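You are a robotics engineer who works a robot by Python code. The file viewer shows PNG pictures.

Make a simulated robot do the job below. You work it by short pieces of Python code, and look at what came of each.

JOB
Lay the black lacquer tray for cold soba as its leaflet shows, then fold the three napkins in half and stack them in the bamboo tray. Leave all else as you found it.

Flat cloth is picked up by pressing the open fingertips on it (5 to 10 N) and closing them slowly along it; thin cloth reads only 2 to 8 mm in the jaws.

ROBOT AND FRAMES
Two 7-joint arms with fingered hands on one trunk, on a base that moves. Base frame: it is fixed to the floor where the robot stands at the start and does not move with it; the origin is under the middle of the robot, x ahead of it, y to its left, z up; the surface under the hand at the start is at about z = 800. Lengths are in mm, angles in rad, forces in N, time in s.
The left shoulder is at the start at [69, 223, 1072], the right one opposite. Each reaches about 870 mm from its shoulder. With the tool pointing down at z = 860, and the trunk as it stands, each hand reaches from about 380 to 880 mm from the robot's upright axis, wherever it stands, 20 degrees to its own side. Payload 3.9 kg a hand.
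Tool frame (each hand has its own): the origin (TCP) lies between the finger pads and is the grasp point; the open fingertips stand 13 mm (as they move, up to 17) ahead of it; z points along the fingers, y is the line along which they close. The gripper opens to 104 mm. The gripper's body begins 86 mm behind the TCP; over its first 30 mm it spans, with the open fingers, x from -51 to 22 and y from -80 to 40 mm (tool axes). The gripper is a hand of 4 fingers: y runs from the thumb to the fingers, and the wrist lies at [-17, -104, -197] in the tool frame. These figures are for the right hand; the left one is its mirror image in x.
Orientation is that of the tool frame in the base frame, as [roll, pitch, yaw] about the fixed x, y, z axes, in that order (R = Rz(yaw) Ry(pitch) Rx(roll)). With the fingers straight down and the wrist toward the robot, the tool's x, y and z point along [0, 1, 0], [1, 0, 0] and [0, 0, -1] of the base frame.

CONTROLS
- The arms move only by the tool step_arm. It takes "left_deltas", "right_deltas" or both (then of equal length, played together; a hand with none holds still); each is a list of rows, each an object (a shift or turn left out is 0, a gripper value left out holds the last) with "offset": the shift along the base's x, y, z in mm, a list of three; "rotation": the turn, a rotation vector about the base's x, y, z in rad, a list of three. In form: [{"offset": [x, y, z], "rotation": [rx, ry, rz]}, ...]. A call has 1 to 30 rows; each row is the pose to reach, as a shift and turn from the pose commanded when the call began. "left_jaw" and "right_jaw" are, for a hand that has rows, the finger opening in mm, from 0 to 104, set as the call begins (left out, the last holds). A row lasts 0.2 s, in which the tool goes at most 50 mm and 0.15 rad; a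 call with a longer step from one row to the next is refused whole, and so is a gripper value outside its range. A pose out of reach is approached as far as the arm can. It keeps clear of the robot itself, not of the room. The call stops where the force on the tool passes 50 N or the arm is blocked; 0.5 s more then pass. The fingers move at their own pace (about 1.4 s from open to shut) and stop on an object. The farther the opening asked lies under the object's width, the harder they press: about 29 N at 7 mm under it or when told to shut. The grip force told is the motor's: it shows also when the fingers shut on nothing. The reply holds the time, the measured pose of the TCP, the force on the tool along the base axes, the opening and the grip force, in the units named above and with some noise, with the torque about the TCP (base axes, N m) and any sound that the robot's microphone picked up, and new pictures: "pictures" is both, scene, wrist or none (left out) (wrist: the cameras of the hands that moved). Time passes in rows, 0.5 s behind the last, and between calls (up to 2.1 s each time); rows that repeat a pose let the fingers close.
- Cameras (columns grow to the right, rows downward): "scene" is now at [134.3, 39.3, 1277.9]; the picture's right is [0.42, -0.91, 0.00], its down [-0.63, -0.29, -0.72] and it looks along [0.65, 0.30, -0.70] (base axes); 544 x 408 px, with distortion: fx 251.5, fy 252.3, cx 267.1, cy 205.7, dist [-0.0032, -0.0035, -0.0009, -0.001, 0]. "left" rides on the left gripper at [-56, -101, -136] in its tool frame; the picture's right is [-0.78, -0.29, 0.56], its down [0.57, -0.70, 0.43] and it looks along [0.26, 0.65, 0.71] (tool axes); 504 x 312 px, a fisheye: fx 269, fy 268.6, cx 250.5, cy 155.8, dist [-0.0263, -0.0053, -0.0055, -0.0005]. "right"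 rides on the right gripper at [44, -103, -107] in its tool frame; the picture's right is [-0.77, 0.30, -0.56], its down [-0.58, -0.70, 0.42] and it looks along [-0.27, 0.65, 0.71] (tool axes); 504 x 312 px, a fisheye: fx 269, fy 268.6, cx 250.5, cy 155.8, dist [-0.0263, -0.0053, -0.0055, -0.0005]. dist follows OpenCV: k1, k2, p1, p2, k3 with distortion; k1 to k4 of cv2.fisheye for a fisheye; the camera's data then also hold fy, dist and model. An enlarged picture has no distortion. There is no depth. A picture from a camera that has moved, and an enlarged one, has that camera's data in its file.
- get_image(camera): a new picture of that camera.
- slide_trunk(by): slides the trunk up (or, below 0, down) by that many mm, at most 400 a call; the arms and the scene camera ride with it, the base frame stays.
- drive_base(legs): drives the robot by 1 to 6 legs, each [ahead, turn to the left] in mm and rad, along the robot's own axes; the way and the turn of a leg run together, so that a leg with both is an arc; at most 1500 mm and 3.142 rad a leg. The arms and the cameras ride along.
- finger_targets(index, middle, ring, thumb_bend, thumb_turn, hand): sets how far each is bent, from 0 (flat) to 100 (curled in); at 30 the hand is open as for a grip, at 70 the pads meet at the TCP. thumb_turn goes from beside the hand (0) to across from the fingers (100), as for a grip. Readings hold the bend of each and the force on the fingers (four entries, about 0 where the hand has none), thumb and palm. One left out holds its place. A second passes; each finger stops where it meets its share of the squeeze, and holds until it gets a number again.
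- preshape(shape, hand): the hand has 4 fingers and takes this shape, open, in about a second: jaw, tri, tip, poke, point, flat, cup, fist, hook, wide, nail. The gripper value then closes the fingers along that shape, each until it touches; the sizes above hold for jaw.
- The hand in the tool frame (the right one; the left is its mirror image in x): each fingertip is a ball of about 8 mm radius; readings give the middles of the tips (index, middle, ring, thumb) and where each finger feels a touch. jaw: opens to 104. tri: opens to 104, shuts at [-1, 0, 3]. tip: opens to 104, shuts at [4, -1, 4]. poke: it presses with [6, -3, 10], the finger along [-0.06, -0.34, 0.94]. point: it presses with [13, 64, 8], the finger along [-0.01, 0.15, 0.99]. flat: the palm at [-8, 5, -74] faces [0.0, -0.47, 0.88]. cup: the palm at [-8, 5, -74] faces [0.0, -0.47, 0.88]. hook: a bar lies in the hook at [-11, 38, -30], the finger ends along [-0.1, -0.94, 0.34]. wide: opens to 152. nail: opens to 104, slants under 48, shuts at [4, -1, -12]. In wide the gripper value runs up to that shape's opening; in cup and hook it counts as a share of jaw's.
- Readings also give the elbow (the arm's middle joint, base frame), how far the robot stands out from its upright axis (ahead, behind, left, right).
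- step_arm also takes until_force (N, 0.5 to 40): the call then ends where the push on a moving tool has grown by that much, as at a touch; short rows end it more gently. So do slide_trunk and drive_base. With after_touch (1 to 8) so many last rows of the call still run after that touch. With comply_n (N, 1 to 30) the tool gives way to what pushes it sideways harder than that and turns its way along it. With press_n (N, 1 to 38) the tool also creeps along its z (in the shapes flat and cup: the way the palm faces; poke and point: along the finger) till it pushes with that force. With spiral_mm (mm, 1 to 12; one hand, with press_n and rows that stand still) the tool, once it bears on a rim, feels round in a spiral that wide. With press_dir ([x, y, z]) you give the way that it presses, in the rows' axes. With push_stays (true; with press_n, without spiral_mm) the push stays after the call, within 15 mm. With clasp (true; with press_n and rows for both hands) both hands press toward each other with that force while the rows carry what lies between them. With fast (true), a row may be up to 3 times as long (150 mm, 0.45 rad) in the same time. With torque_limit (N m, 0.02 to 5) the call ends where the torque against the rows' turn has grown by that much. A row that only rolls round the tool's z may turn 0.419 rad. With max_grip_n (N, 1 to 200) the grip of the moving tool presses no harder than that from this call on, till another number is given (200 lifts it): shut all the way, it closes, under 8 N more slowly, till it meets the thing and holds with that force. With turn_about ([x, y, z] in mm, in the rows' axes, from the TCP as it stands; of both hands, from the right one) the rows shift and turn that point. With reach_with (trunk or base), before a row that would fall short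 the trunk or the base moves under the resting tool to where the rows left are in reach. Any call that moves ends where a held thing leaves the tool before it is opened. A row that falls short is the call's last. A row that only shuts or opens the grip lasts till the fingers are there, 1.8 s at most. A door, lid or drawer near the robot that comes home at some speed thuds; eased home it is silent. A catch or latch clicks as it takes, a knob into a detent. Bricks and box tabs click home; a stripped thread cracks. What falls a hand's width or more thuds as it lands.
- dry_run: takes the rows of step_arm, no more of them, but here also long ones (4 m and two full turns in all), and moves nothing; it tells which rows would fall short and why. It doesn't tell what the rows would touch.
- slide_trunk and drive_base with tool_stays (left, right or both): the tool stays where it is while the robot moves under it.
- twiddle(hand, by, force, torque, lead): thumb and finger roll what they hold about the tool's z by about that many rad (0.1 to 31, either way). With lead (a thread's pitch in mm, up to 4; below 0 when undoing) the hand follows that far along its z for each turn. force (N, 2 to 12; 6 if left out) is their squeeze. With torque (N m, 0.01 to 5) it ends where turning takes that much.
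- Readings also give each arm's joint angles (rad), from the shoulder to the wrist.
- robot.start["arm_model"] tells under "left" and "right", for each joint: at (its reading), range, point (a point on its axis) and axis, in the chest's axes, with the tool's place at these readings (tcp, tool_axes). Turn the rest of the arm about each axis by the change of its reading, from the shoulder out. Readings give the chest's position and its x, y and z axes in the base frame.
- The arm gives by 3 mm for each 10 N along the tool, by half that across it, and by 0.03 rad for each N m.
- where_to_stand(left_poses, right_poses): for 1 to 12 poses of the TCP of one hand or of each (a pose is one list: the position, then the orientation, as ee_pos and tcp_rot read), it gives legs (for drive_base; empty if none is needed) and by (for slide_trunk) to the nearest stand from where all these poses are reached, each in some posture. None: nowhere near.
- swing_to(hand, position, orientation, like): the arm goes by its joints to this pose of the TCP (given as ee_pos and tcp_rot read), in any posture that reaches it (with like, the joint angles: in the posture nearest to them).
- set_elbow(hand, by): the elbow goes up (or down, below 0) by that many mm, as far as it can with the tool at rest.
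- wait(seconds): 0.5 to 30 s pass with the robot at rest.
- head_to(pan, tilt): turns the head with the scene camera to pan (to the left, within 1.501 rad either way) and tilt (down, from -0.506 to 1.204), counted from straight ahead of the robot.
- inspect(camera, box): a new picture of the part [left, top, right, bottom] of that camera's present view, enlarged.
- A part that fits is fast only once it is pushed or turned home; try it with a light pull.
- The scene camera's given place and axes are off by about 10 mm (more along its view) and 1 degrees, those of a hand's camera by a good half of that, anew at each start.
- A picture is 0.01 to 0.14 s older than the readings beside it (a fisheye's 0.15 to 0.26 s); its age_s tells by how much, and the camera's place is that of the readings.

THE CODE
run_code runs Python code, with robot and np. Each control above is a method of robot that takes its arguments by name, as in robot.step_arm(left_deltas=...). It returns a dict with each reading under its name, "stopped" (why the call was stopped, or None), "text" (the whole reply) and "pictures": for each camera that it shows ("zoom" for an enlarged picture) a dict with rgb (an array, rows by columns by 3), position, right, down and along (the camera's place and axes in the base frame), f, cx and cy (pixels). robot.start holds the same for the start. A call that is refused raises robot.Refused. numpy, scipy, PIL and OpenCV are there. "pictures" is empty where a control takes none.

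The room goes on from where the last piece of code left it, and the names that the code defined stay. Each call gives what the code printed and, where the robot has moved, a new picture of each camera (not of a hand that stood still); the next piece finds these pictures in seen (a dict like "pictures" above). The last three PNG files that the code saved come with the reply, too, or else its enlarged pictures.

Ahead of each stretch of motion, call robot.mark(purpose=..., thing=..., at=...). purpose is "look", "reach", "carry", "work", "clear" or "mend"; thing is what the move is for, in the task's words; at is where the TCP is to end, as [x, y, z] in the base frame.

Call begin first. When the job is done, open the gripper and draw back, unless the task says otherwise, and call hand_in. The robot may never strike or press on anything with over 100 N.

Request:
begin()

```text
The code runs in /workdir/runs/start0.
time: 0.0
left_ee_pos: [428.0, 424.4, 1039.2]
left_tcp_rot: [3.138, -0.002, 1.565]
left_wrist_force: [0.0, 0.0, 0.0]
left_torque: [0.0, 0.0, 0.0]
left_finger_gap: 103.7
left_grasp_force: 0.1
left_shape: jaw
left_bend: [30.0, 30.0, 30.0, 30.0, 98.0]
left_finger forces: [0.0, 0.0, 0.0, 0.0, 0.1, 0.1]
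left_fingertips: [[-11.9, 59.1, 3.2], [11.0, 60.6, 3.7], [35.4, 59.9, -0.6], [0.0, -59.4, 0.9]]
left_joint angles: [-0.052, 1.197, 0.735, 2.281, 1.365, -1.751, 0.428]
left_elbow: [82.1, 500.1, 983.9]
right_ee_pos: [506.7, -13.2, 1009.7]
right_tcp_rot: [-3.138, 0.005, 1.562]
right_wrist_force: [0.0, 0.0, 0.0]
right_torque: [0.0, 0.0, 0.0]
right_finger_gap: 103.5
right_grasp_force: 0.0
right_shape: jaw
right_bend: [30.0, 30.0, 30.0, 30.0, 98.0]
right_finger forces: [0.1, 0.0, 0.0, 0.0, 0.1, 0.1]
right_fingertips: [[11.9, 59.4, 2.7], [-10.7, 60.5, 3.3], [-34.6, 58.8, -0.5], [0.3, -59.6, 0.9]]
right_joint angles: [1.522, 0.925, -0.955, 1.876, -1.955, 1.658, -1.934]
right_elbow: [340.1, -358.9, 1140.0]
trunk travel left (down, up): [-525.0, 415.0]
robot x, y, heading: [0.0, -1.6, 0.002]
stands out: [580.0, 240.0, 570.0, 420.0]
chest position: [0.2, 0.0, 1072.0]
chest axes: [[1.0, 0.0, -0.0001], [0.0, 1.0, -0.0001], [0.0001, 0.0001, 1.0]]
head pan, tilt: [0.436, 0.771]
at 0 s; pictures: scene, right, left
```

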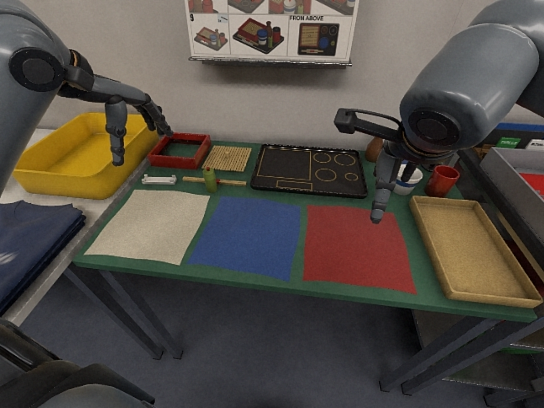

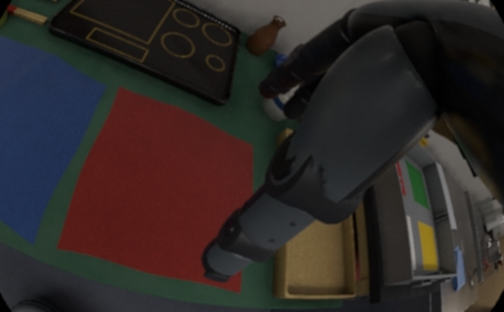

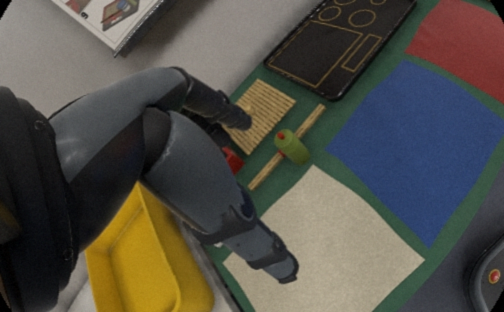

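```python
from PIL import Image
print(robot.start.keys())
print(robot.start['pictures']['scene'].keys())
for k,v in robot.start['pictures']['scene'].items():
    if k!='rgb': print(k,v)
a=robot.inspect(camera='scene',box=[180,0,360,70])
b=robot.inspect(camera='scene',box=[130,120,260,210])
c=robot.inspect(camera='scene',box=[350,120,480,215])
print(a['text'])
```

```text
dict_keys(['stopped', 'text', 'time', 'left_ee_pos', 'left_tcp_rot', 'left_wrist_force', 'left_torque', 'left_finger_gap', 'left_grasp_force', 'left_shape', 'left_bend', 'left_finger forces', 'left_fingertips', 'left_joint angles', 'left_elbow', 'right_ee_pos', 'right_tcp_rot', 'right_wrist_force', 'right_torque', 'right_finger_gap', 'right_grasp_force', 'right_shape', 'right_bend', 'right_finger forces', 'right_fingertips', 'right_joint angles', 'right_elbow', 'trunk travel left (down, up)', 'robot x, y, heading', 'stands out', 'chest position', 'chest axes', 'head pan, tilt', 'pictures', 'arm_model'])
dict_keys(['position', 'right', 'down', 'along', 'f', 'cx', 'cy', 'fy', 'dist', 'model', 'age_s', 'rgb'])
position [ 134.3   39.3 1277.9]
right [ 0.4223 -0.9064  0.    ]
down [-0.6323 -0.2946 -0.7165]
along [ 0.6495  0.3026 -0.6976]
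f 251.5
cx 267.1
cy 205.7
fy 252.3
dist [-0.0032 -0.0035 -0.0009 -0.001   0.    ]
model radial
age_s 0.111
3.01 times; it has an f, cx and cy of its own
at 0 s; pictures: 002_zoom.png, 003_zoom.png, 004_zoom.png
```

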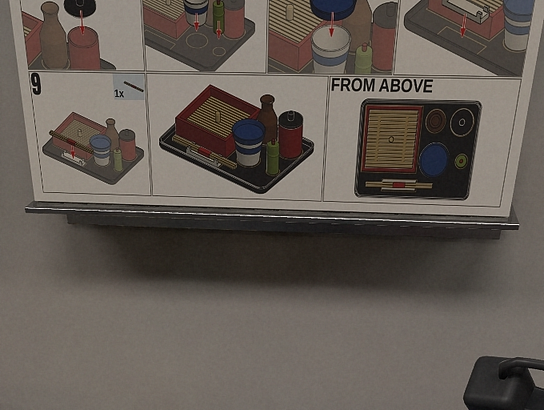

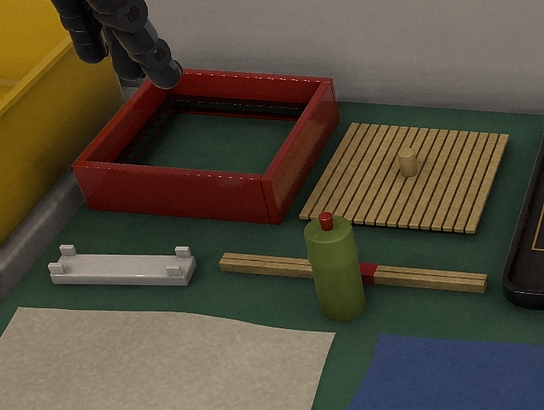

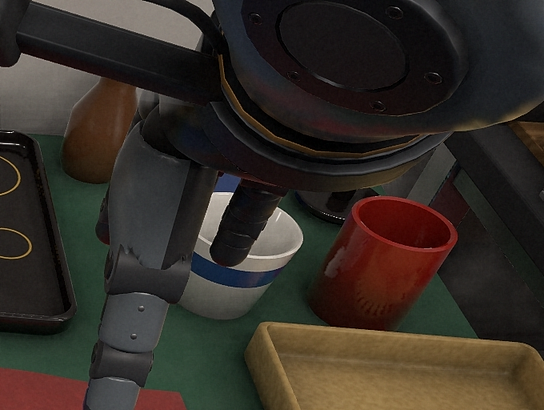

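```python
robot.mark(purpose='look',thing='leaflet',at=[506.7,-13.2,1009.7])
r=robot.head_to(pan=0.436,tilt=0.2)
print(r['text'])
```

```text
time: 1.4
left_ee_pos: [428.0, 424.4, 1039.2]
left_tcp_rot: [3.138, -0.002, 1.565]
left_wrist_force: [0.2, 0.2, 0.0]
left_torque: [-0.02, 0.02, -0.02]
left_finger_gap: 103.7
left_grasp_force: 0.1
left_shape: jaw
left_bend: [30.0, 30.0, 30.0, 30.0, 98.0]
left_finger forces: [0.1, 0.0, 0.0, 0.0, 0.1, 0.1]
left_fingertips: [[-11.9, 59.1, 3.2], [11.0, 60.6, 3.7], [35.4, 59.9, -0.6], [0.0, -59.4, 0.9]]
left_joint angles: [-0.052, 1.197, 0.735, 2.281, 1.365, -1.751, 0.428]
left_elbow: [82.1, 500.1, 983.9]
right_ee_pos: [506.7, -13.2, 1009.7]
right_tcp_rot: [-3.138, 0.005, 1.562]
right_wrist_force: [0.0, 0.1, 0.1]
right_torque: [-0.01, 0.01, 0.0]
right_finger_gap: 103.5
right_grasp_force: 0.1
right_shape: jaw
right_bend: [30.0, 30.0, 30.0, 30.0, 98.0]
right_finger forces: [0.0, 0.0, 0.0, 0.0, 0.0, 0.0]
right_fingertips: [[11.9, 59.4, 2.7], [-10.7, 60.5, 3.3], [-34.6, 58.8, -0.5], [0.3, -59.6, 0.9]]
right_joint angles: [1.522, 0.925, -0.955, 1.876, -1.955, 1.658, -1.934]
right_elbow: [340.1, -358.9, 1140.0]
trunk travel left (down, up): [-525.0, 415.0]
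robot x, y, heading: [0.0, -1.6, 0.002]
stands out: [580.0, 240.0, 570.0, 420.0]
chest position: [0.1, 0.0, 1072.0]
chest axes: [[1.0, 0.0, -0.0001], [0.0, 1.0, -0.0001], [0.0001, 0.0001, 1.0]]
head pan, tilt: [0.436, 0.199]
at 1 s; pictures: scene
```

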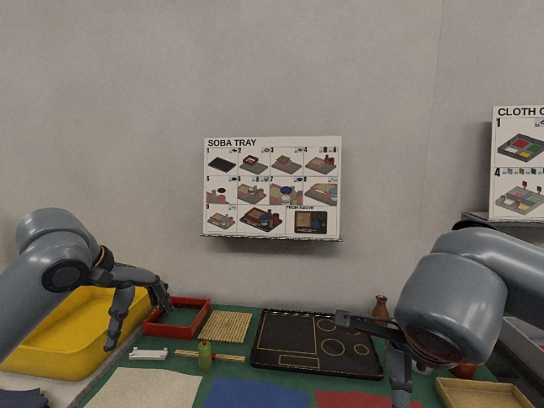

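```python
def save(p,name,s=1):
    im=Image.fromarray(np.asarray(p['rgb']).astype('uint8'))
    if s!=1: im=im.resize((int(im.width*s),int(im.height*s)),Image.LANCZOS)
    im.save(name)
def zoom(cam,box):
    return robot.inspect(camera=cam,box=list(box))['pictures']['zoom']
save(zoom('scene',[198,132,346,243]),'l0.png',2)
save(zoom('scene',[203,145,275,199]),'l1.png',2)
save(zoom('scene',[270,145,342,199]),'l2.png',2)
```

```text
at 1 s; pictures: l0.png, l1.png, l2.png
```

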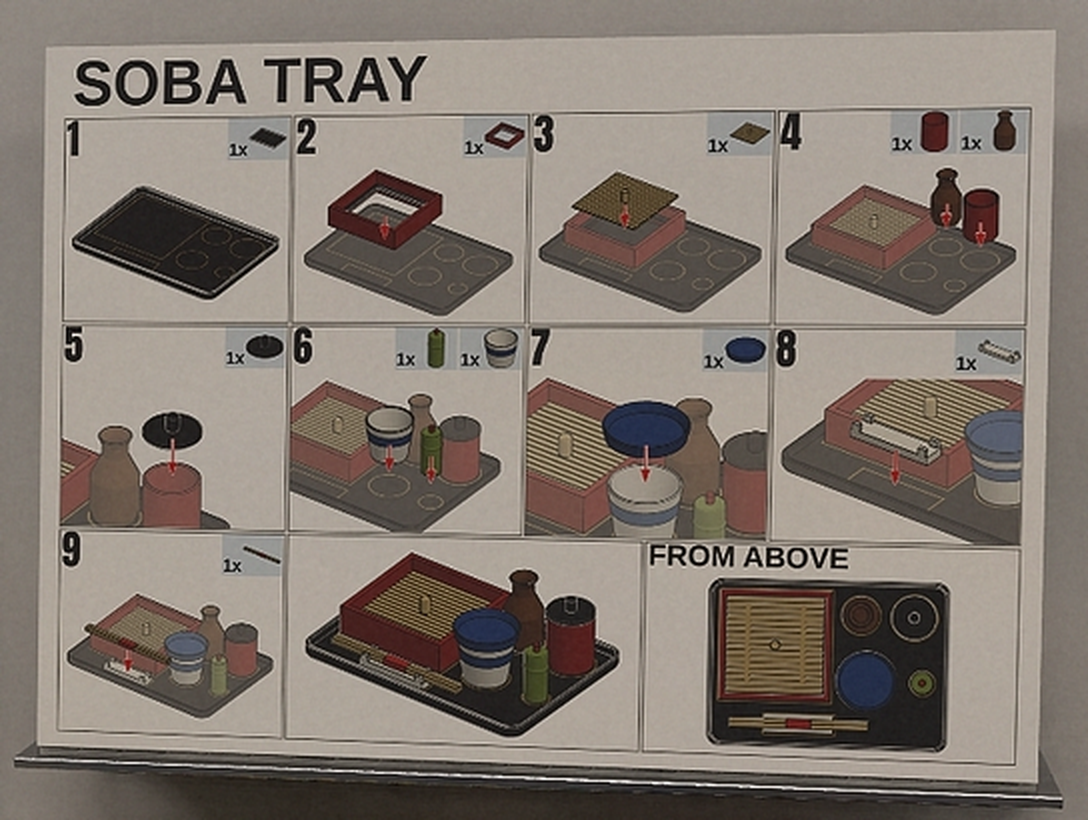

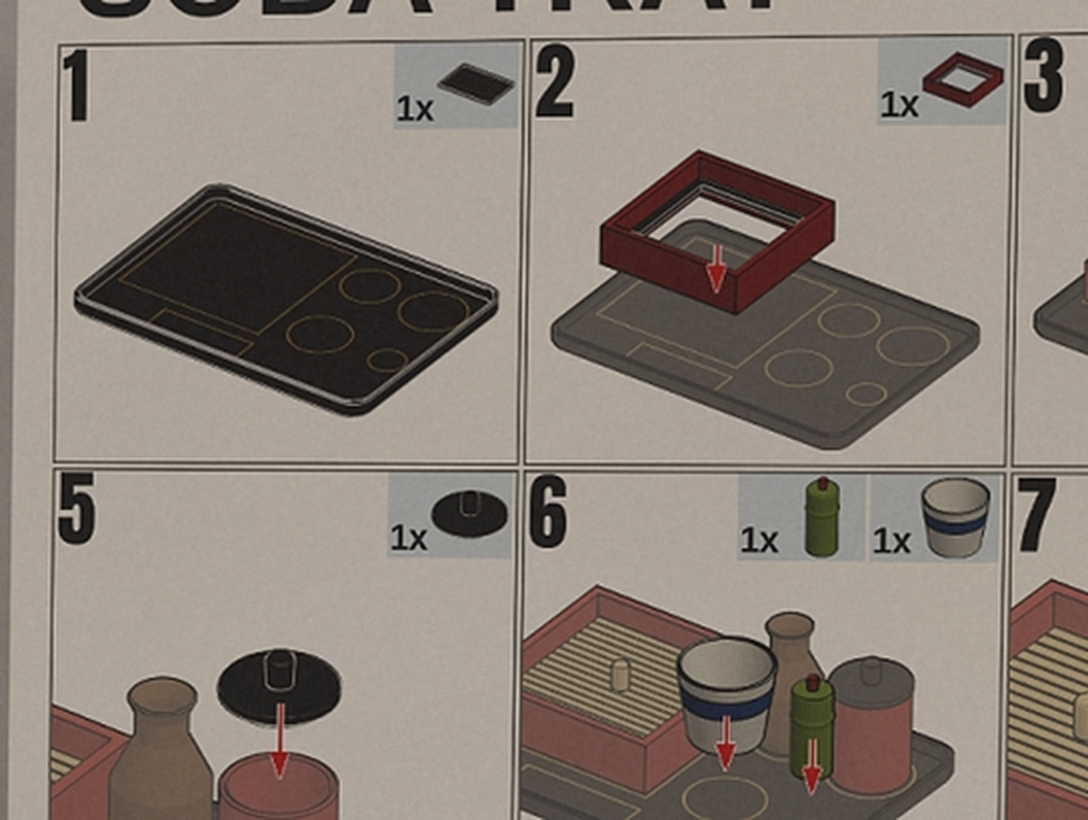

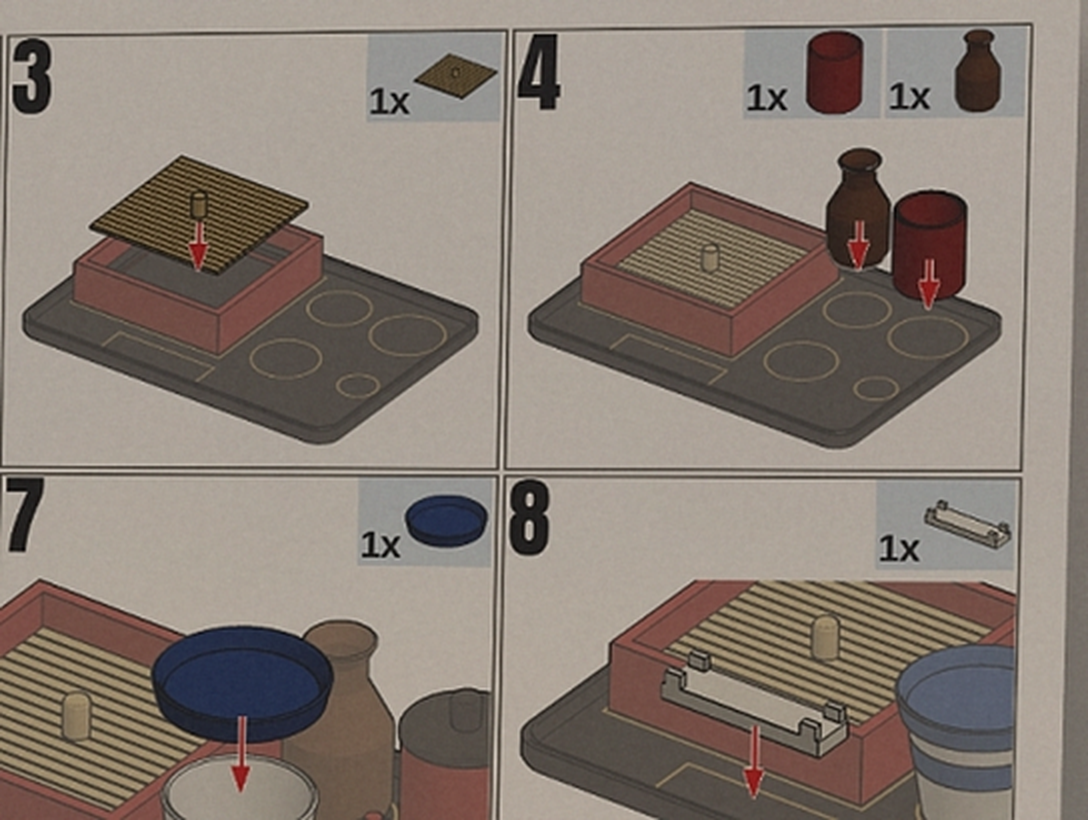

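```python
save(zoom('scene',[282,203,340,238]),'l0.png',2)
save(zoom('scene',[235,203,288,237]),'l1.png',2)
save(zoom('scene',[203,175,262,236]),'l2.png',2)
```

```text
at 1 s; pictures: l0.png, l1.png, l2.png
```

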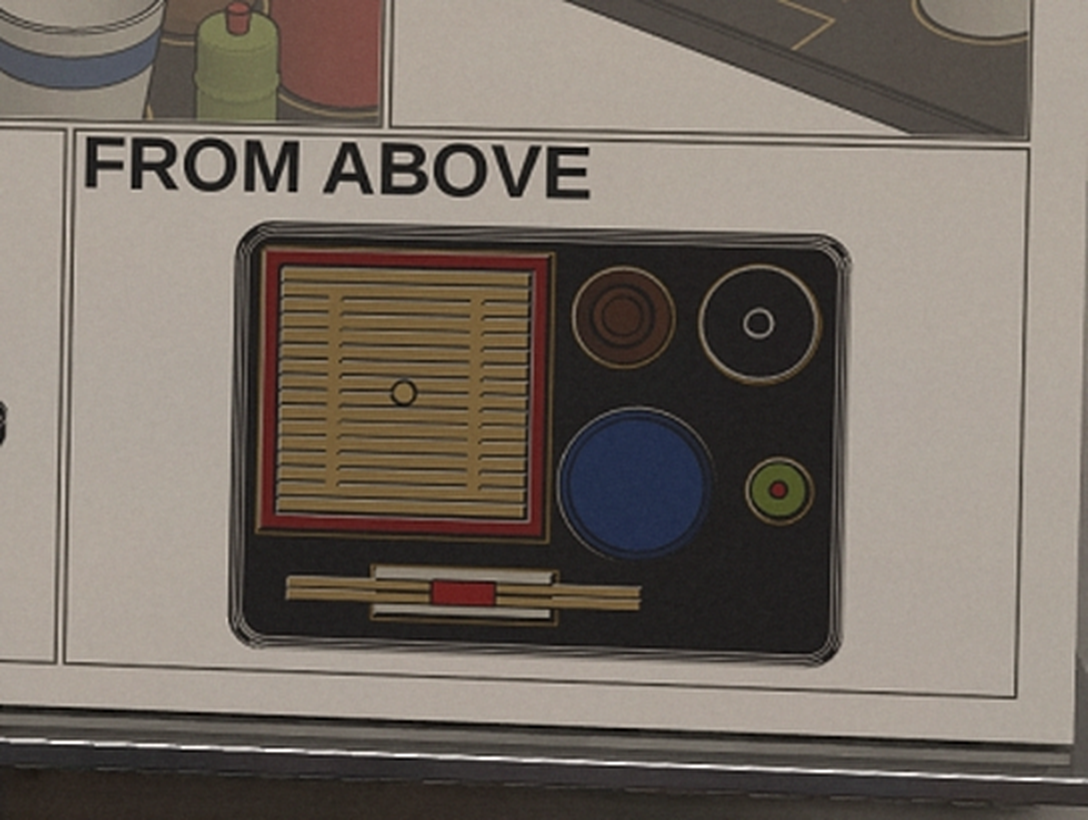

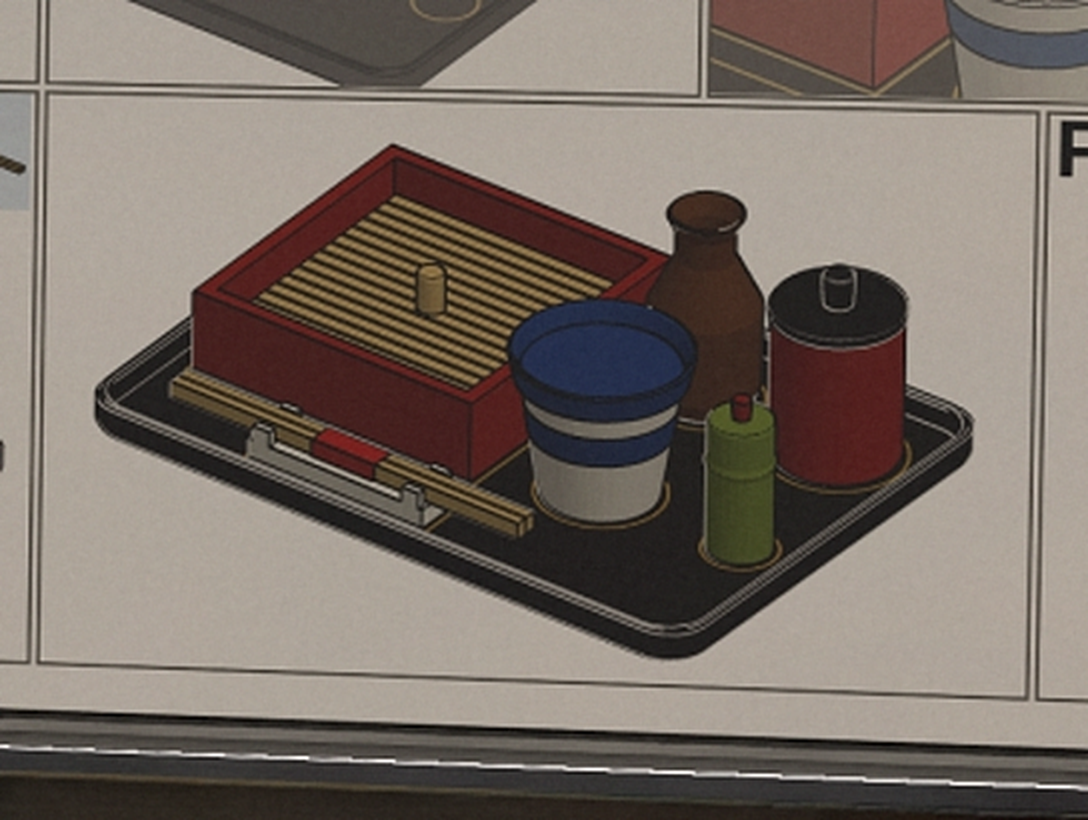

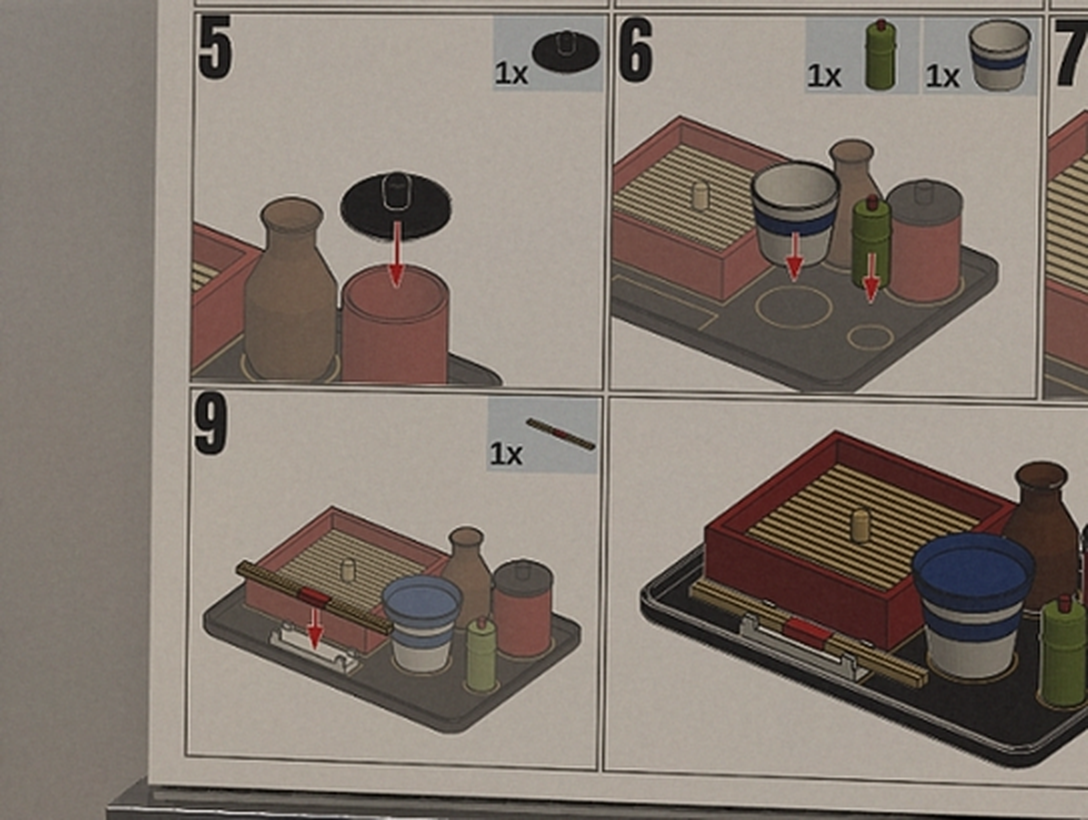

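```python
import cv2
def ray(p,u,v):
    f=p['f']; fy=p.get('fy',f); model=p.get('model',None); dist=p.get('dist',None)
    pt=np.array([[[u,v]]],dtype=float)
    K=np.array([[f,0,p['cx']],[0,fy,p['cy']],[0,0,1.]])
    if dist is None or model is None:
        x,y=(u-p['cx'])/f,(v-p['cy'])/fy
    elif 'fish' in model:
        x,y=cv2.fisheye.undistortPoints(pt,K,np.array(dist,float)[:4])[0,0]
    else:
        x,y=cv2.undistortPoints(pt,K,np.array(dist,float))[0,0]
    d=np.array(p['right'])*x+np.array(p['down'])*y+np.array(p['along'])
    return np.array(p['position'],float),d/np.linalg.norm(d)
def bp(p,u,v,z):
    o,d=ray(p,u,v); return o+d*(z-o[2])/d[2]
def proj(p,P):
    P=np.atleast_2d(np.array(P,float))-np.array(p['position'])
    c=np.stack([P@np.array(p['right']),P@np.array(p['down']),P@np.array(p['along'])],1)
    f=p['f']; fy=p.get('fy',f); model=p.get('model',None); dist=p.get('dist',None)
    K=np.array([[f,0,p['cx']],[0,fy,p['cy']],[0,0,1.]])
    if dist is None or model is None:
        return np.stack([c[:,0]/c[:,2]*f+p['cx'],c[:,1]/c[:,2]*fy+p['cy']],1)
    if 'fish' in model:
        return cv2.fisheye.projectPoints(c[:,None,:],np.zeros(3),np.zeros(3),K,np.array(dist,float)[:4])[0][:,0]
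    return cv2.projectPoints(c,np.zeros(3),np.zeros(3),K,np.array(dist,float))[0][:,0]
p_up=seen['scene']
z_up_r=zoom('scene',[350,280,500,392])
save(z_up_r,'l0.png',2)
r=robot.head_to(pan=0.436,tilt=0.771)
s0=r['pictures']['scene']
print({k:v for k,v in z_up_r.items() if k!='rgb'})
for n,(u,v) in dict(tabFL=(73,262),tabFR=(530,319),tabBL=(175,137),trayBL=(262,144),trayBR=(360,151),trayFR=(367,197),trayFL=(250,187)).items():
    print(n,bp(s0,u,v,800).round())
save(s0,'l1.png',2)
```

```text
{'position': array([ 148.1,   45.8, 1337. ]), 'right': array([ 4.223e-01, -9.064e-01,  1.000e-04]), 'down': array([-0.1798, -0.0838, -0.9801]), 'along': array([ 0.8884,  0.4139, -0.1984]), 'f': 889.8, 'cx': -294.2, 'cy': -261.0, 'age_s': 0.12}
tabFL [236. 562. 800.]
tabFR [ 512. -331.  800.]
tabBL [770. 720. 800.]
trayBL [864. 400. 800.]
trayBR [967.  67. 800.]
trayFR [732.   5. 800.]
trayFL [630. 326. 800.]
at 3 s; pictures: scene, l0.png, l1.png
```

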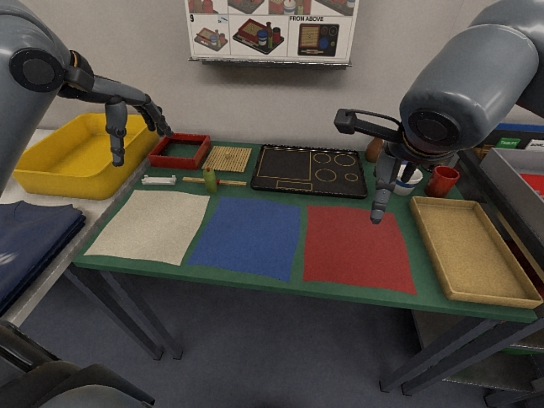

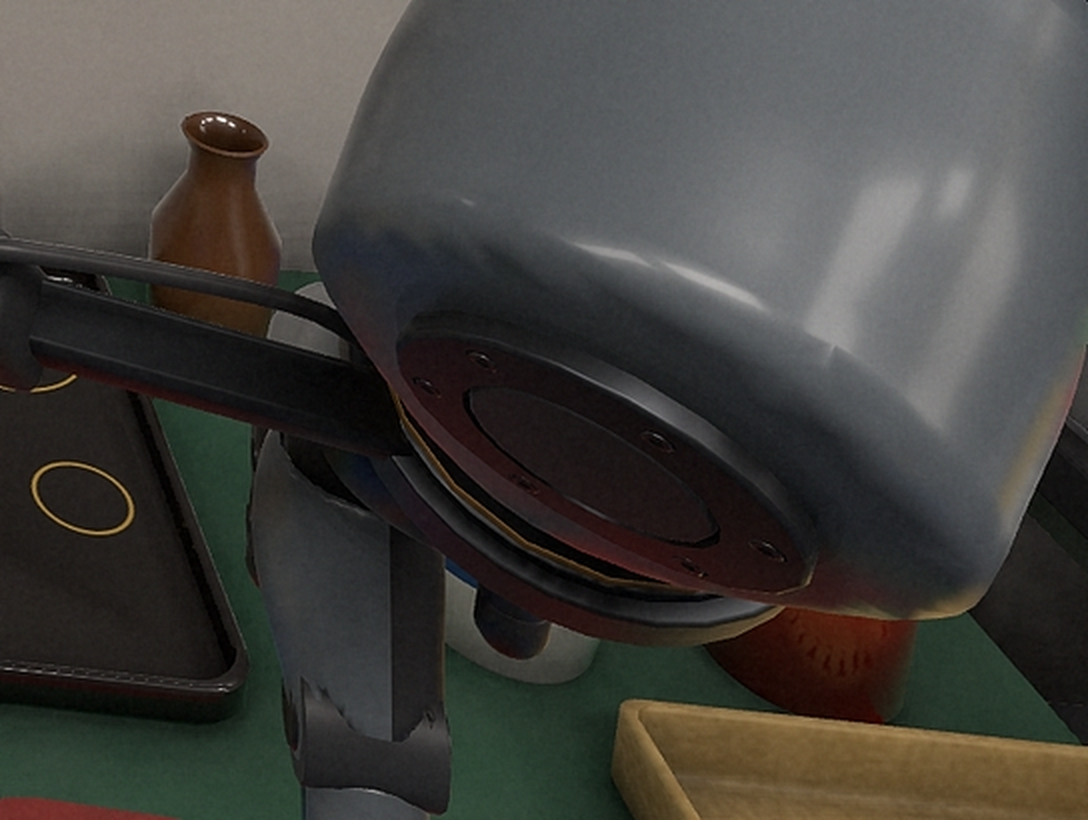

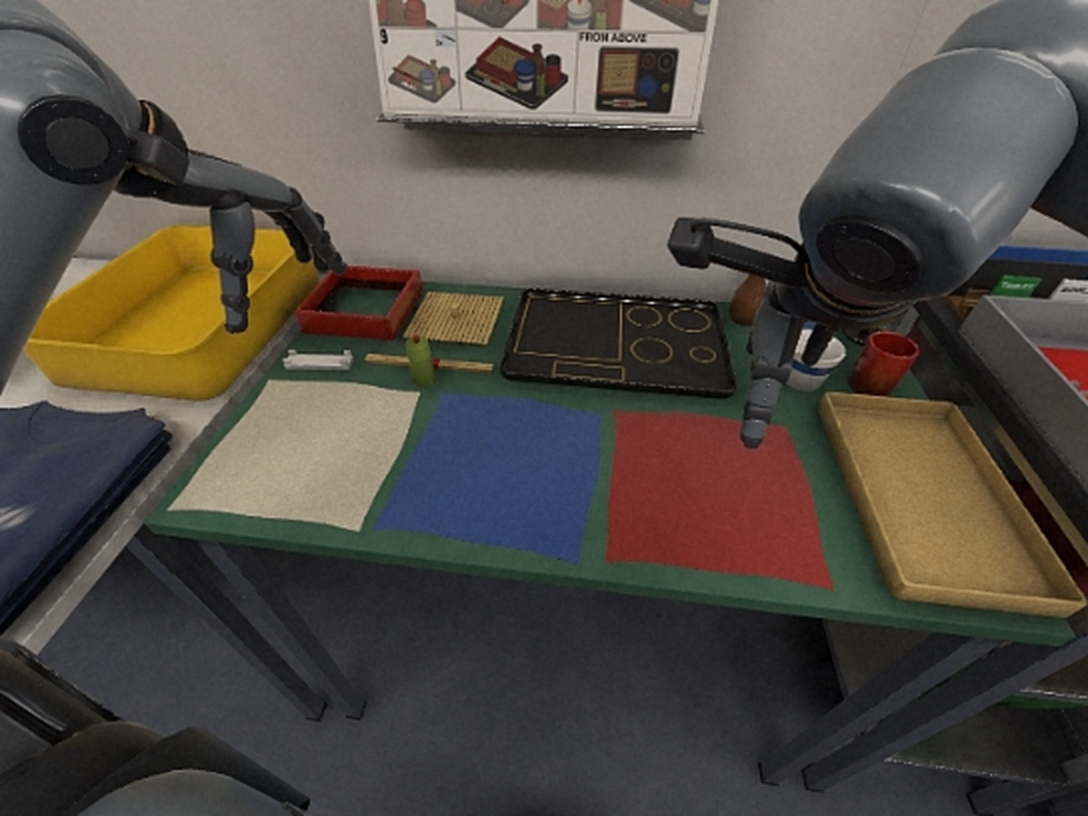

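```python
zA=zoom('scene',[135,120,255,210]); save(zA,'l0.png',2)
zB=zoom('scene',[243,125,375,224]); save(zB,'l1.png',2)
zL=zoom('left',[200,0,440,200]); save(zL,'l2.png',2)
print(zL['rgb'].shape)
```

```text
(504, 504, 3)
at 3 s; pictures: l0.png, l1.png, l2.png
```

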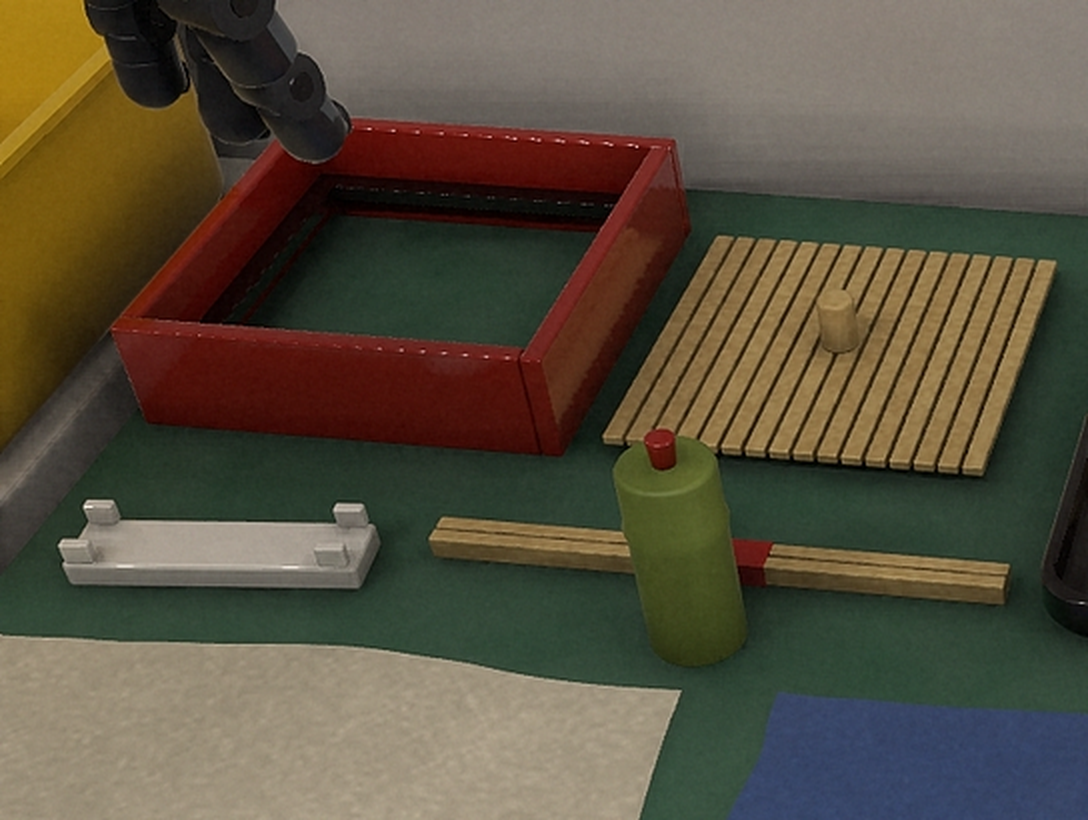

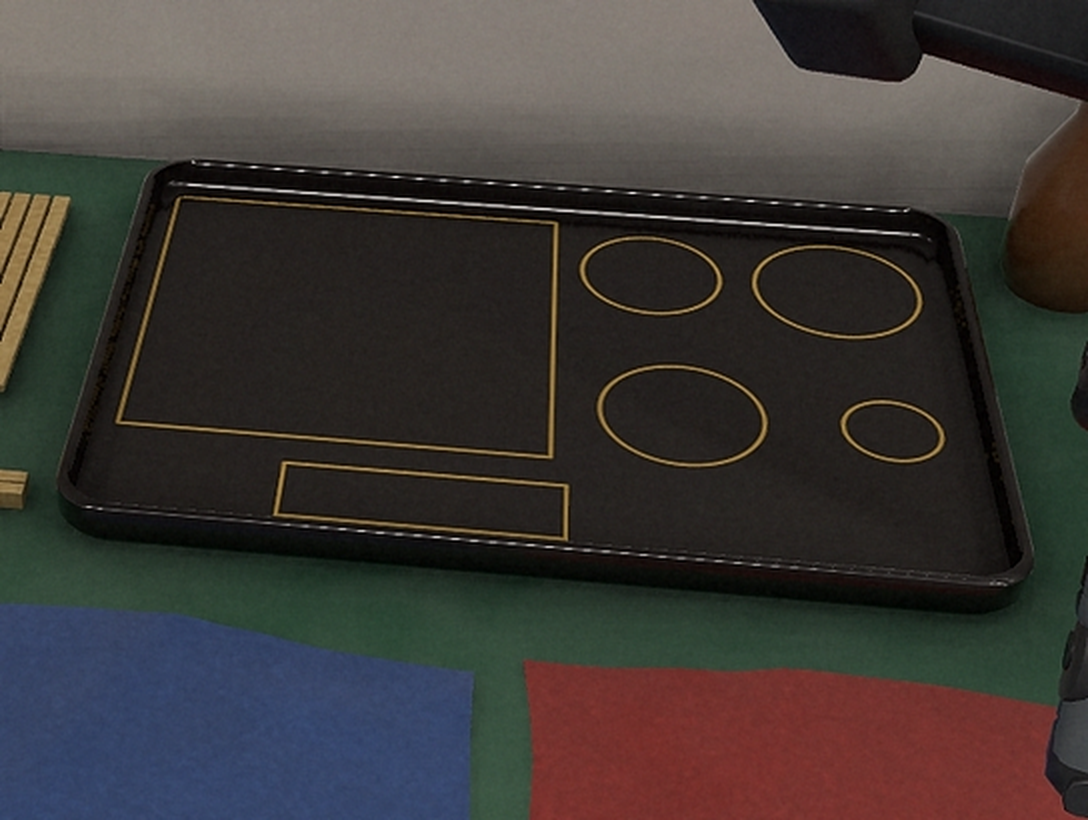

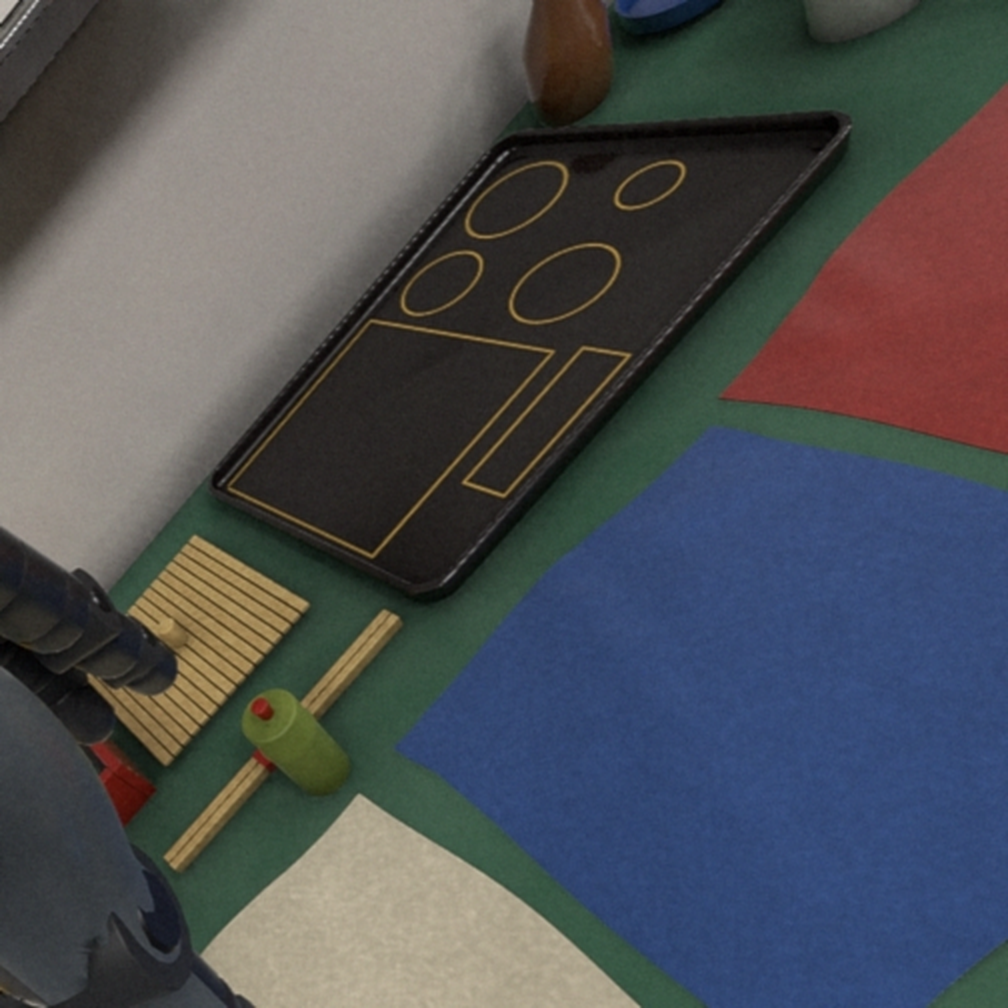

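```python
zR=zoom('right',[30,0,330,200]); save(zR,'l2.png',2)
def tri(obs):
    A=np.zeros((3,3)); b=np.zeros(3); rs=[]
    for p,u,v in obs:
        o,d=ray(p,u,v); M=np.eye(3)-np.outer(d,d); A+=M; b+=M@o; rs.append((o,M))
    X=np.linalg.solve(A,b)
    return X,[round(float(np.linalg.norm(M@(X-o))),1) for o,M in rs]
def H(u,v): return ((u-0.5)/2,(v-0.5)/2)
pairs=dict(sqBL=((178,197),(229,488)),sqBR=((557,223),(372,321)),sqFR=((551,457),(552,352)),sqFL=((119,423),(373,556)),
 rBL=((283,463),(466,484)),rBR=((567,486),(584,348)),rFR=((566,539),(628,354)),rFL=((276,514),(503,495)),redBL=((525,660),(720,398)),blueBR=((473,673),(716,427)))
for k,(a,b) in pairs.items():
    X,e=tri([(zB,*H(*a)),(zL,*H(*b))]); print(k,X.round(1),e)
```

```text
sqBL [831.8 370.9 818.5] [10.9, 10.9]
sqBR [880.5 219.6 817.4] [10.1, 10.1]
sqFR [735.9 173.7 811.9] [9.6, 9.6]
sqFL [690.8 327.  809.8] [10.3, 10.3]
rBL [691.5 261.  811.1] [9.2, 9.2]
rBR [721.3 163.  812.1] [9.2, 9.2]
rFR [694.8 154.4 811.3] [9.6, 9.6]
rFL [666.6 252.4 809.5] [9.9, 9.9]
redBL [634.7 148.7 805.6] [8.4, 8.4]
blueBR [620.6 162.  806. ] [8.1, 8.1]
at 3 s; pictures: l2.png
```

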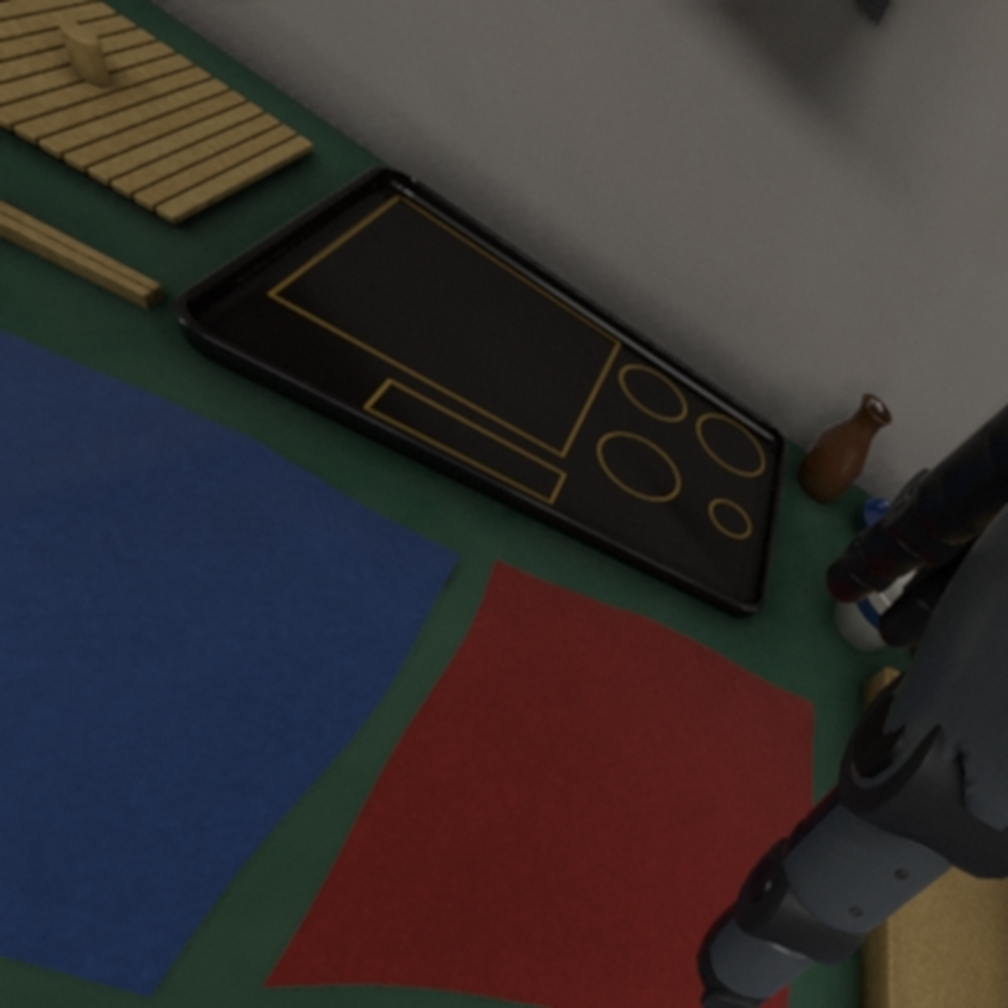

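```python
from scipy.optimize import least_squares
from scipy.spatial.transform import Rotation as Rot
def camR(p): return np.stack([p['right'],p['down'],p['along']],1).astype(float)
def orth(R):
    U,_,Vt=np.linalg.svd(R); return U@Vt
CAL={'scene':np.zeros(6),'left':np.zeros(6),'right':np.zeros(6)}
def corr(p,cam,d=None,extra=None):
    d=CAL[cam] if d is None else d
    R=orth(camR(p)); q={k:v for k,v in p.items()}
    q['position']=np.array(p['position'])+R@d[:3]
    R2=R@Rot.from_rotvec(d[3:]).as_matrix()
    if extra is not None:
        q['position']=q['position']+extra[:3]; R2=Rot.from_rotvec(extra[3:]).as_matrix()@R2
    q['right'],q['down'],q['along']=R2.T
    return q
OBS=[]  # (picname, point, u, v)
PICS={} # name -> (pic, cam, group)
def addpic(name,p,cam,group): PICS[name]=(p,cam,group)
def addobs(name,d,half=True):
    for k,(u,v) in d.items():
        if half: u,v=H(u,v)
        OBS.append((name,k,u,v))
addpic('zB',zB,'scene','s0'); addpic('zA',zA,'scene','s0'); addpic('zL',zL,'left','l0'); addpic('zR',zR,'right','r0')
addobs('zB',{k:a for k,(a,b) in pairs.items()}); addobs('zL',{k:b for k,(a,b) in pairs.items()})
addobs('zR',dict(sqBL=(401,197),sqBR=(619,344),sqFR=(564,455),sqFL=(271,294),rBL=(388,382),rBR=(565,476),rFR=(554,500),rFL=(366,407),redBL=(497,561),blueBR=(459,556),matBR=(312,144),matFR=(172,217)))
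addobs('zA',dict(matBR=(1056,262),matFR=(984,468),matFL=(604,437),whiteBR=(682,690),blueBL=(779,694),shTop=(660,436)))
addobs('zL',dict(matBR=(195,537),matFR=(308,603),matFL=(166,762),whiteBR=(360,794),blueBL=(397,747),shTop=(260,706)))
PLANE={'tray':['sqBL','sqBR','sqFR','sqFL','rBL','rBR','rFR','rFL'],'cloth':['redBL','blueBR','whiteBR','blueBL']}
KNOWN={}
def solve(verbose=True):
    pts=sorted({o[1] for o in OBS}); groups=sorted({PICS[o[0]][2] for o in OBS}); cams=['scene','left','right']
    gcam={PICS[o[0]][2]:PICS[o[0]][1] for o in OBS}
    X0=[]
    for k in pts:
        ob=[(corr(PICS[n][0],PICS[n][1]),u,v) for n,kk,u,v in OBS if kk==k]
        if k in KNOWN: X0.append(np.array(KNOWN[k][0],float))
        elif len({PICS[n][2] for n,kk,u,v in OBS if kk==k})>1: X0.append(tri(ob)[0])
        else: X0.append(bp(*ob[0],805))
    pl=list(PLANE)
    x0=np.concatenate([np.concatenate([CAL[c] for c in cams]),np.zeros(6*len(groups)),np.full(len(pl),803.),np.ravel(X0)])
    nrm=[]
    for n,k,u,v in OBS:
        p=PICS[n][0]; o,d=ray(p,u,v); c=camR(p).T@d; nrm.append(c/np.linalg.norm(c))
    Rs={n:orth(camR(PICS[n][0])) for n in PICS}
    def unpack(x):
        cal={c:x[6*i:6*i+6] for i,c in enumerate(cams)}; j=18
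        g={c:x[j+6*i:j+6*i+6] for i,c in enumerate(groups)}; j+=6*len(groups)
        z={c:x[j+i] for i,c in enumerate(pl)}; j+=len(pl)
        P={c:x[j+3*i:j+3*i+3] for i,c in enumerate(pts)}
        return cal,g,z,P
    def res(x):
        cal,g,z,P=unpack(x); r=[]; C={}
        cr={c:Rot.from_rotvec(cal[c][3:]).as_matrix() for c in cams}
        gr={c:Rot.from_rotvec(g[c][3:]).as_matrix() for c in groups}
        for n in {o[0] for o in OBS}:
            p,cam,gp=PICS[n]
            C[n]=(np.array(p['position'])+Rs[n]@cal[cam][:3]+g[gp][:3], gr[gp]@Rs[n]@cr[cam])
        for (n,k,u,v),c in zip(OBS,nrm):
            o,R=C[n]; d=R.T@(P[k]-o); d/=np.linalg.norm(d); r.append((d-c)/0.0012)
        for c in cams:
            s=np.array([8,8,12,.012,.012,.012]) if c=='scene' else np.array([5,5,7,.008,.008,.008])
            r.append(cal[c]/s)
        for gp in groups:
            s=np.array([1,1,1,.001,.001,.0015]) if gcam[gp]=='scene' else np.array([2,2,2,.004,.004,.004])
            r.append(g[gp]/s)
        for c in pl:
            r.append(np.array([(P[k][2]-z[c])/0.3 for k in PLANE[c] if k in P]))
        for k in KNOWN:
            if k in P: r.append((P[k]-KNOWN[k][0])/KNOWN[k][1])
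        for c in ZK: r.append(np.array([(z[c]-ZK[c][0])/ZK[c][1]]))
        return np.concatenate(r)
    s=least_squares(res,x0,x_scale='jac',loss='soft_l1',f_scale=2)
    cal,g,z,P=unpack(s.x)
    for c in cams: CAL[c]=cal[c].copy()
    rr=res(s.x)[:3*len(OBS)].reshape(-1,3); e=np.linalg.norm(rr,axis=1)
    if verbose:
        for c in cams: print(c,cal[c][:3].round(1),cal[c][3:].round(4))
        for c in groups: print(' ',c,g[c][:3].round(1),g[c][3:].round(4))
        print('planes',{k:round(v,1) for k,v in z.items()},'rms',np.sqrt((e**2).mean()).round(2),'bad',[(OBS[i][:2],e[i].round(1)) for i in np.where(e>2.5)[0]])
    global GR,PT
    GR=g; PT=P
    return P
ZK={}
P=solve()
for k in P: print(k,P[k].round(1))
```

```text
scene [  3.7  -4.9 -12.8] [0.0076 0.0106 0.0066]
left [ 1.7  0.4 -2.5] [-0.0042  0.0017 -0.0021]
right [-3.3 -1.4  3.4] [0.0023 0.0032 0.0008]
  l0 [-0.3 -0.2 -0. ] [-0.0003  0.0009  0.0008]
  r0 [ 0.2  0.4 -0.4] [-0.0003 -0.001  -0.0001]
  s0 [ 0.  -0.1  0.1] [ 0.     -0.0001 -0.0002]
planes {'tray': np.float64(807.1), 'cloth': np.float64(803.3)} rms 0.63 bad []
blueBL [575.4 379.3 803.3]
blueBR [629.9 155.1 803.3]
matBR [835.7 412.2 810.2]
matFL [660.5 504.2 812.6]
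matFR [700.3 372.6 811.3]
rBL [704.1 255.8 807.1]
rBR [735.8 154.6 807. ]
rFL [677.1 247.4 807.1]
rFR [709.1 146.2 807.1]
redBL [643.7 140.9 803.2]
shTop [589.2 420.  881.9]
sqBL [861.5 370.5 807. ]
sqBR [909.  212.3 807.1]
sqFL [702.9 323.7 807.1]
sqFR [751.5 165.7 807. ]
whiteBR [563.7 409.6 803.2]
at 3 s; pictures: none, as the robot has not moved
```

```python
TH=0.298
U=np.array([np.cos(TH),np.sin(TH),0]); V=np.array([-np.sin(TH),np.cos(TH),0]); Z=np.array([0,0,1.])
RT=np.stack([U,V,Z],1)
def T(P): return RT.T@np.array(P,float)
def W(u,v=None,z=None):
    return RT@(np.array(u,float) if v is None else np.array([u,v,z],float))
np.set_printoptions(suppress=True,precision=3,linewidth=150)
def m(p,cam,u,v,z,half=True):
    if half: u,v=H(u,v)
    return T(bp(corr(p,cam),u,v,z)).round(1)
for k in P: print(k,T(P[k]).round(1))
ZT=802
print('frame bottom FL,FR,BR',m(zA,'scene',147,421,ZT),m(zA,'scene',562,455,ZT),m(zA,'scene',691,230,ZT))
for h in (40,45,50): print(h,'top',m(zA,'scene',112,328,ZT+h),m(zA,'scene',541,362,ZT+h),m(zA,'scene',676,141,ZT+h))
print('rest',m(zA,'scene',70,585,ZT),m(zA,'scene',359,588,ZT),m(zA,'scene',381,548,ZT))
print('chop',m(zA,'scene',432,556,ZT),m(zA,'scene',1005,603,ZT))
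print('table back',m(zA,'scene',700,190,ZT),m(zA,'scene',1080,214,ZT), m(zB,'scene',1000,217,ZT))
for n,c in dict(flask=(651,275),pot=(836,292),cup=(682,415),shaker=(893,431)).items(): print(n,m(zB,'scene',*c,807))
for n,c in dict(tFL=(146,524),tFR=(1068,627),wFL=(168,511),wFR=(361,529),wBL=(269,380),bFL=(376,527),bFR=(579,564),rFL=(607,560),rFR=(833,588),rBR=(787,428),ybin=(210,398),side=(0,640)).items(): print(n,m(s0,'scene',*c,802))
zC=zoom('scene',[400,180,544,320]); save(zC,'l0.png',2)
zL2=zoom('left',[330,0,504,110]); save(zL2,'l1.png',2)
zR2=zoom('right',[230,0,350,130]); save(zR2,'l2.png',2)
```

```text
blueBL [661.4 193.6 803.3]
blueBR [647.7 -36.7 803.3]
matBR [919.9 148.6 810.2]
matFL [779.4 288.1 812.6]
matFR [778.8 150.5 811.3]
rBL [748.2  37.8 807.1]
rBR [748.8 -68.2 807. ]
rFL [719.9  37.7 807.1]
rFR [720.8 -68.4 807.1]
redBL [656.7 -54.3 803.2]
shTop [686.5 228.5 881.9]
sqBL [932.3 101.2 807. ]
sqBR [931.3 -63.9 807.1]
sqFL [767.  103.  807.1]
sqFR [767.1 -62.3 807. ]
whiteBR [659.1 226.  803.2]
frame bottom FL,FR,BR [780.1 465.  802. ] [779.2 306.3 802. ] [938.4 304.8 802. ]
40 top [780.1 464.9 842. ] [779. 306. 842.] [938.7 304.8 842. ]
45 top [772.9 459.7 847. ] [771.8 302.5 847. ] [929.7 301.3 847. ]
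50 top [765.7 454.4 852. ] [764.6 299.  852. ] [920.7 297.9 852. ]
rest [685.5 447.2 802. ] [696.6 349.6 802. ] [718.5 350.5 802. ]
chop [716.5 331.5 802. ] [716.8 131.2 802. ]
table back [970.6 310.3 802. ] [972.  147.6 802. ] [ 970.9 -259.   802. ]
flask [ 896.3 -103.4  807. ]
pot [ 893.4 -179.6  807. ]
cup [ 799.  -112.3  807. ]
shaker [ 799.2 -192.2  807. ]
tFL [401.4 471.8 802. ]
tFR [ 405.2 -502.4  802. ]
wFL [421.  458.4 802. ]
wFR [426.7 226.9 802. ]
wBL [658.2 460.  802. ]
bFL [431.4 211.  802. ]
bFR [414.6 -20.1 802. ]
rFL [423.1 -49.7 802. ]
rFR [ 420.  -282.6  802. ]
rBR [ 653.6 -289.1  802. ]
ybin [609.4 524.2 802. ]
side [262.7 523.4 802. ]
at 3 s; pictures: l0.png, l1.png, l2.png
```

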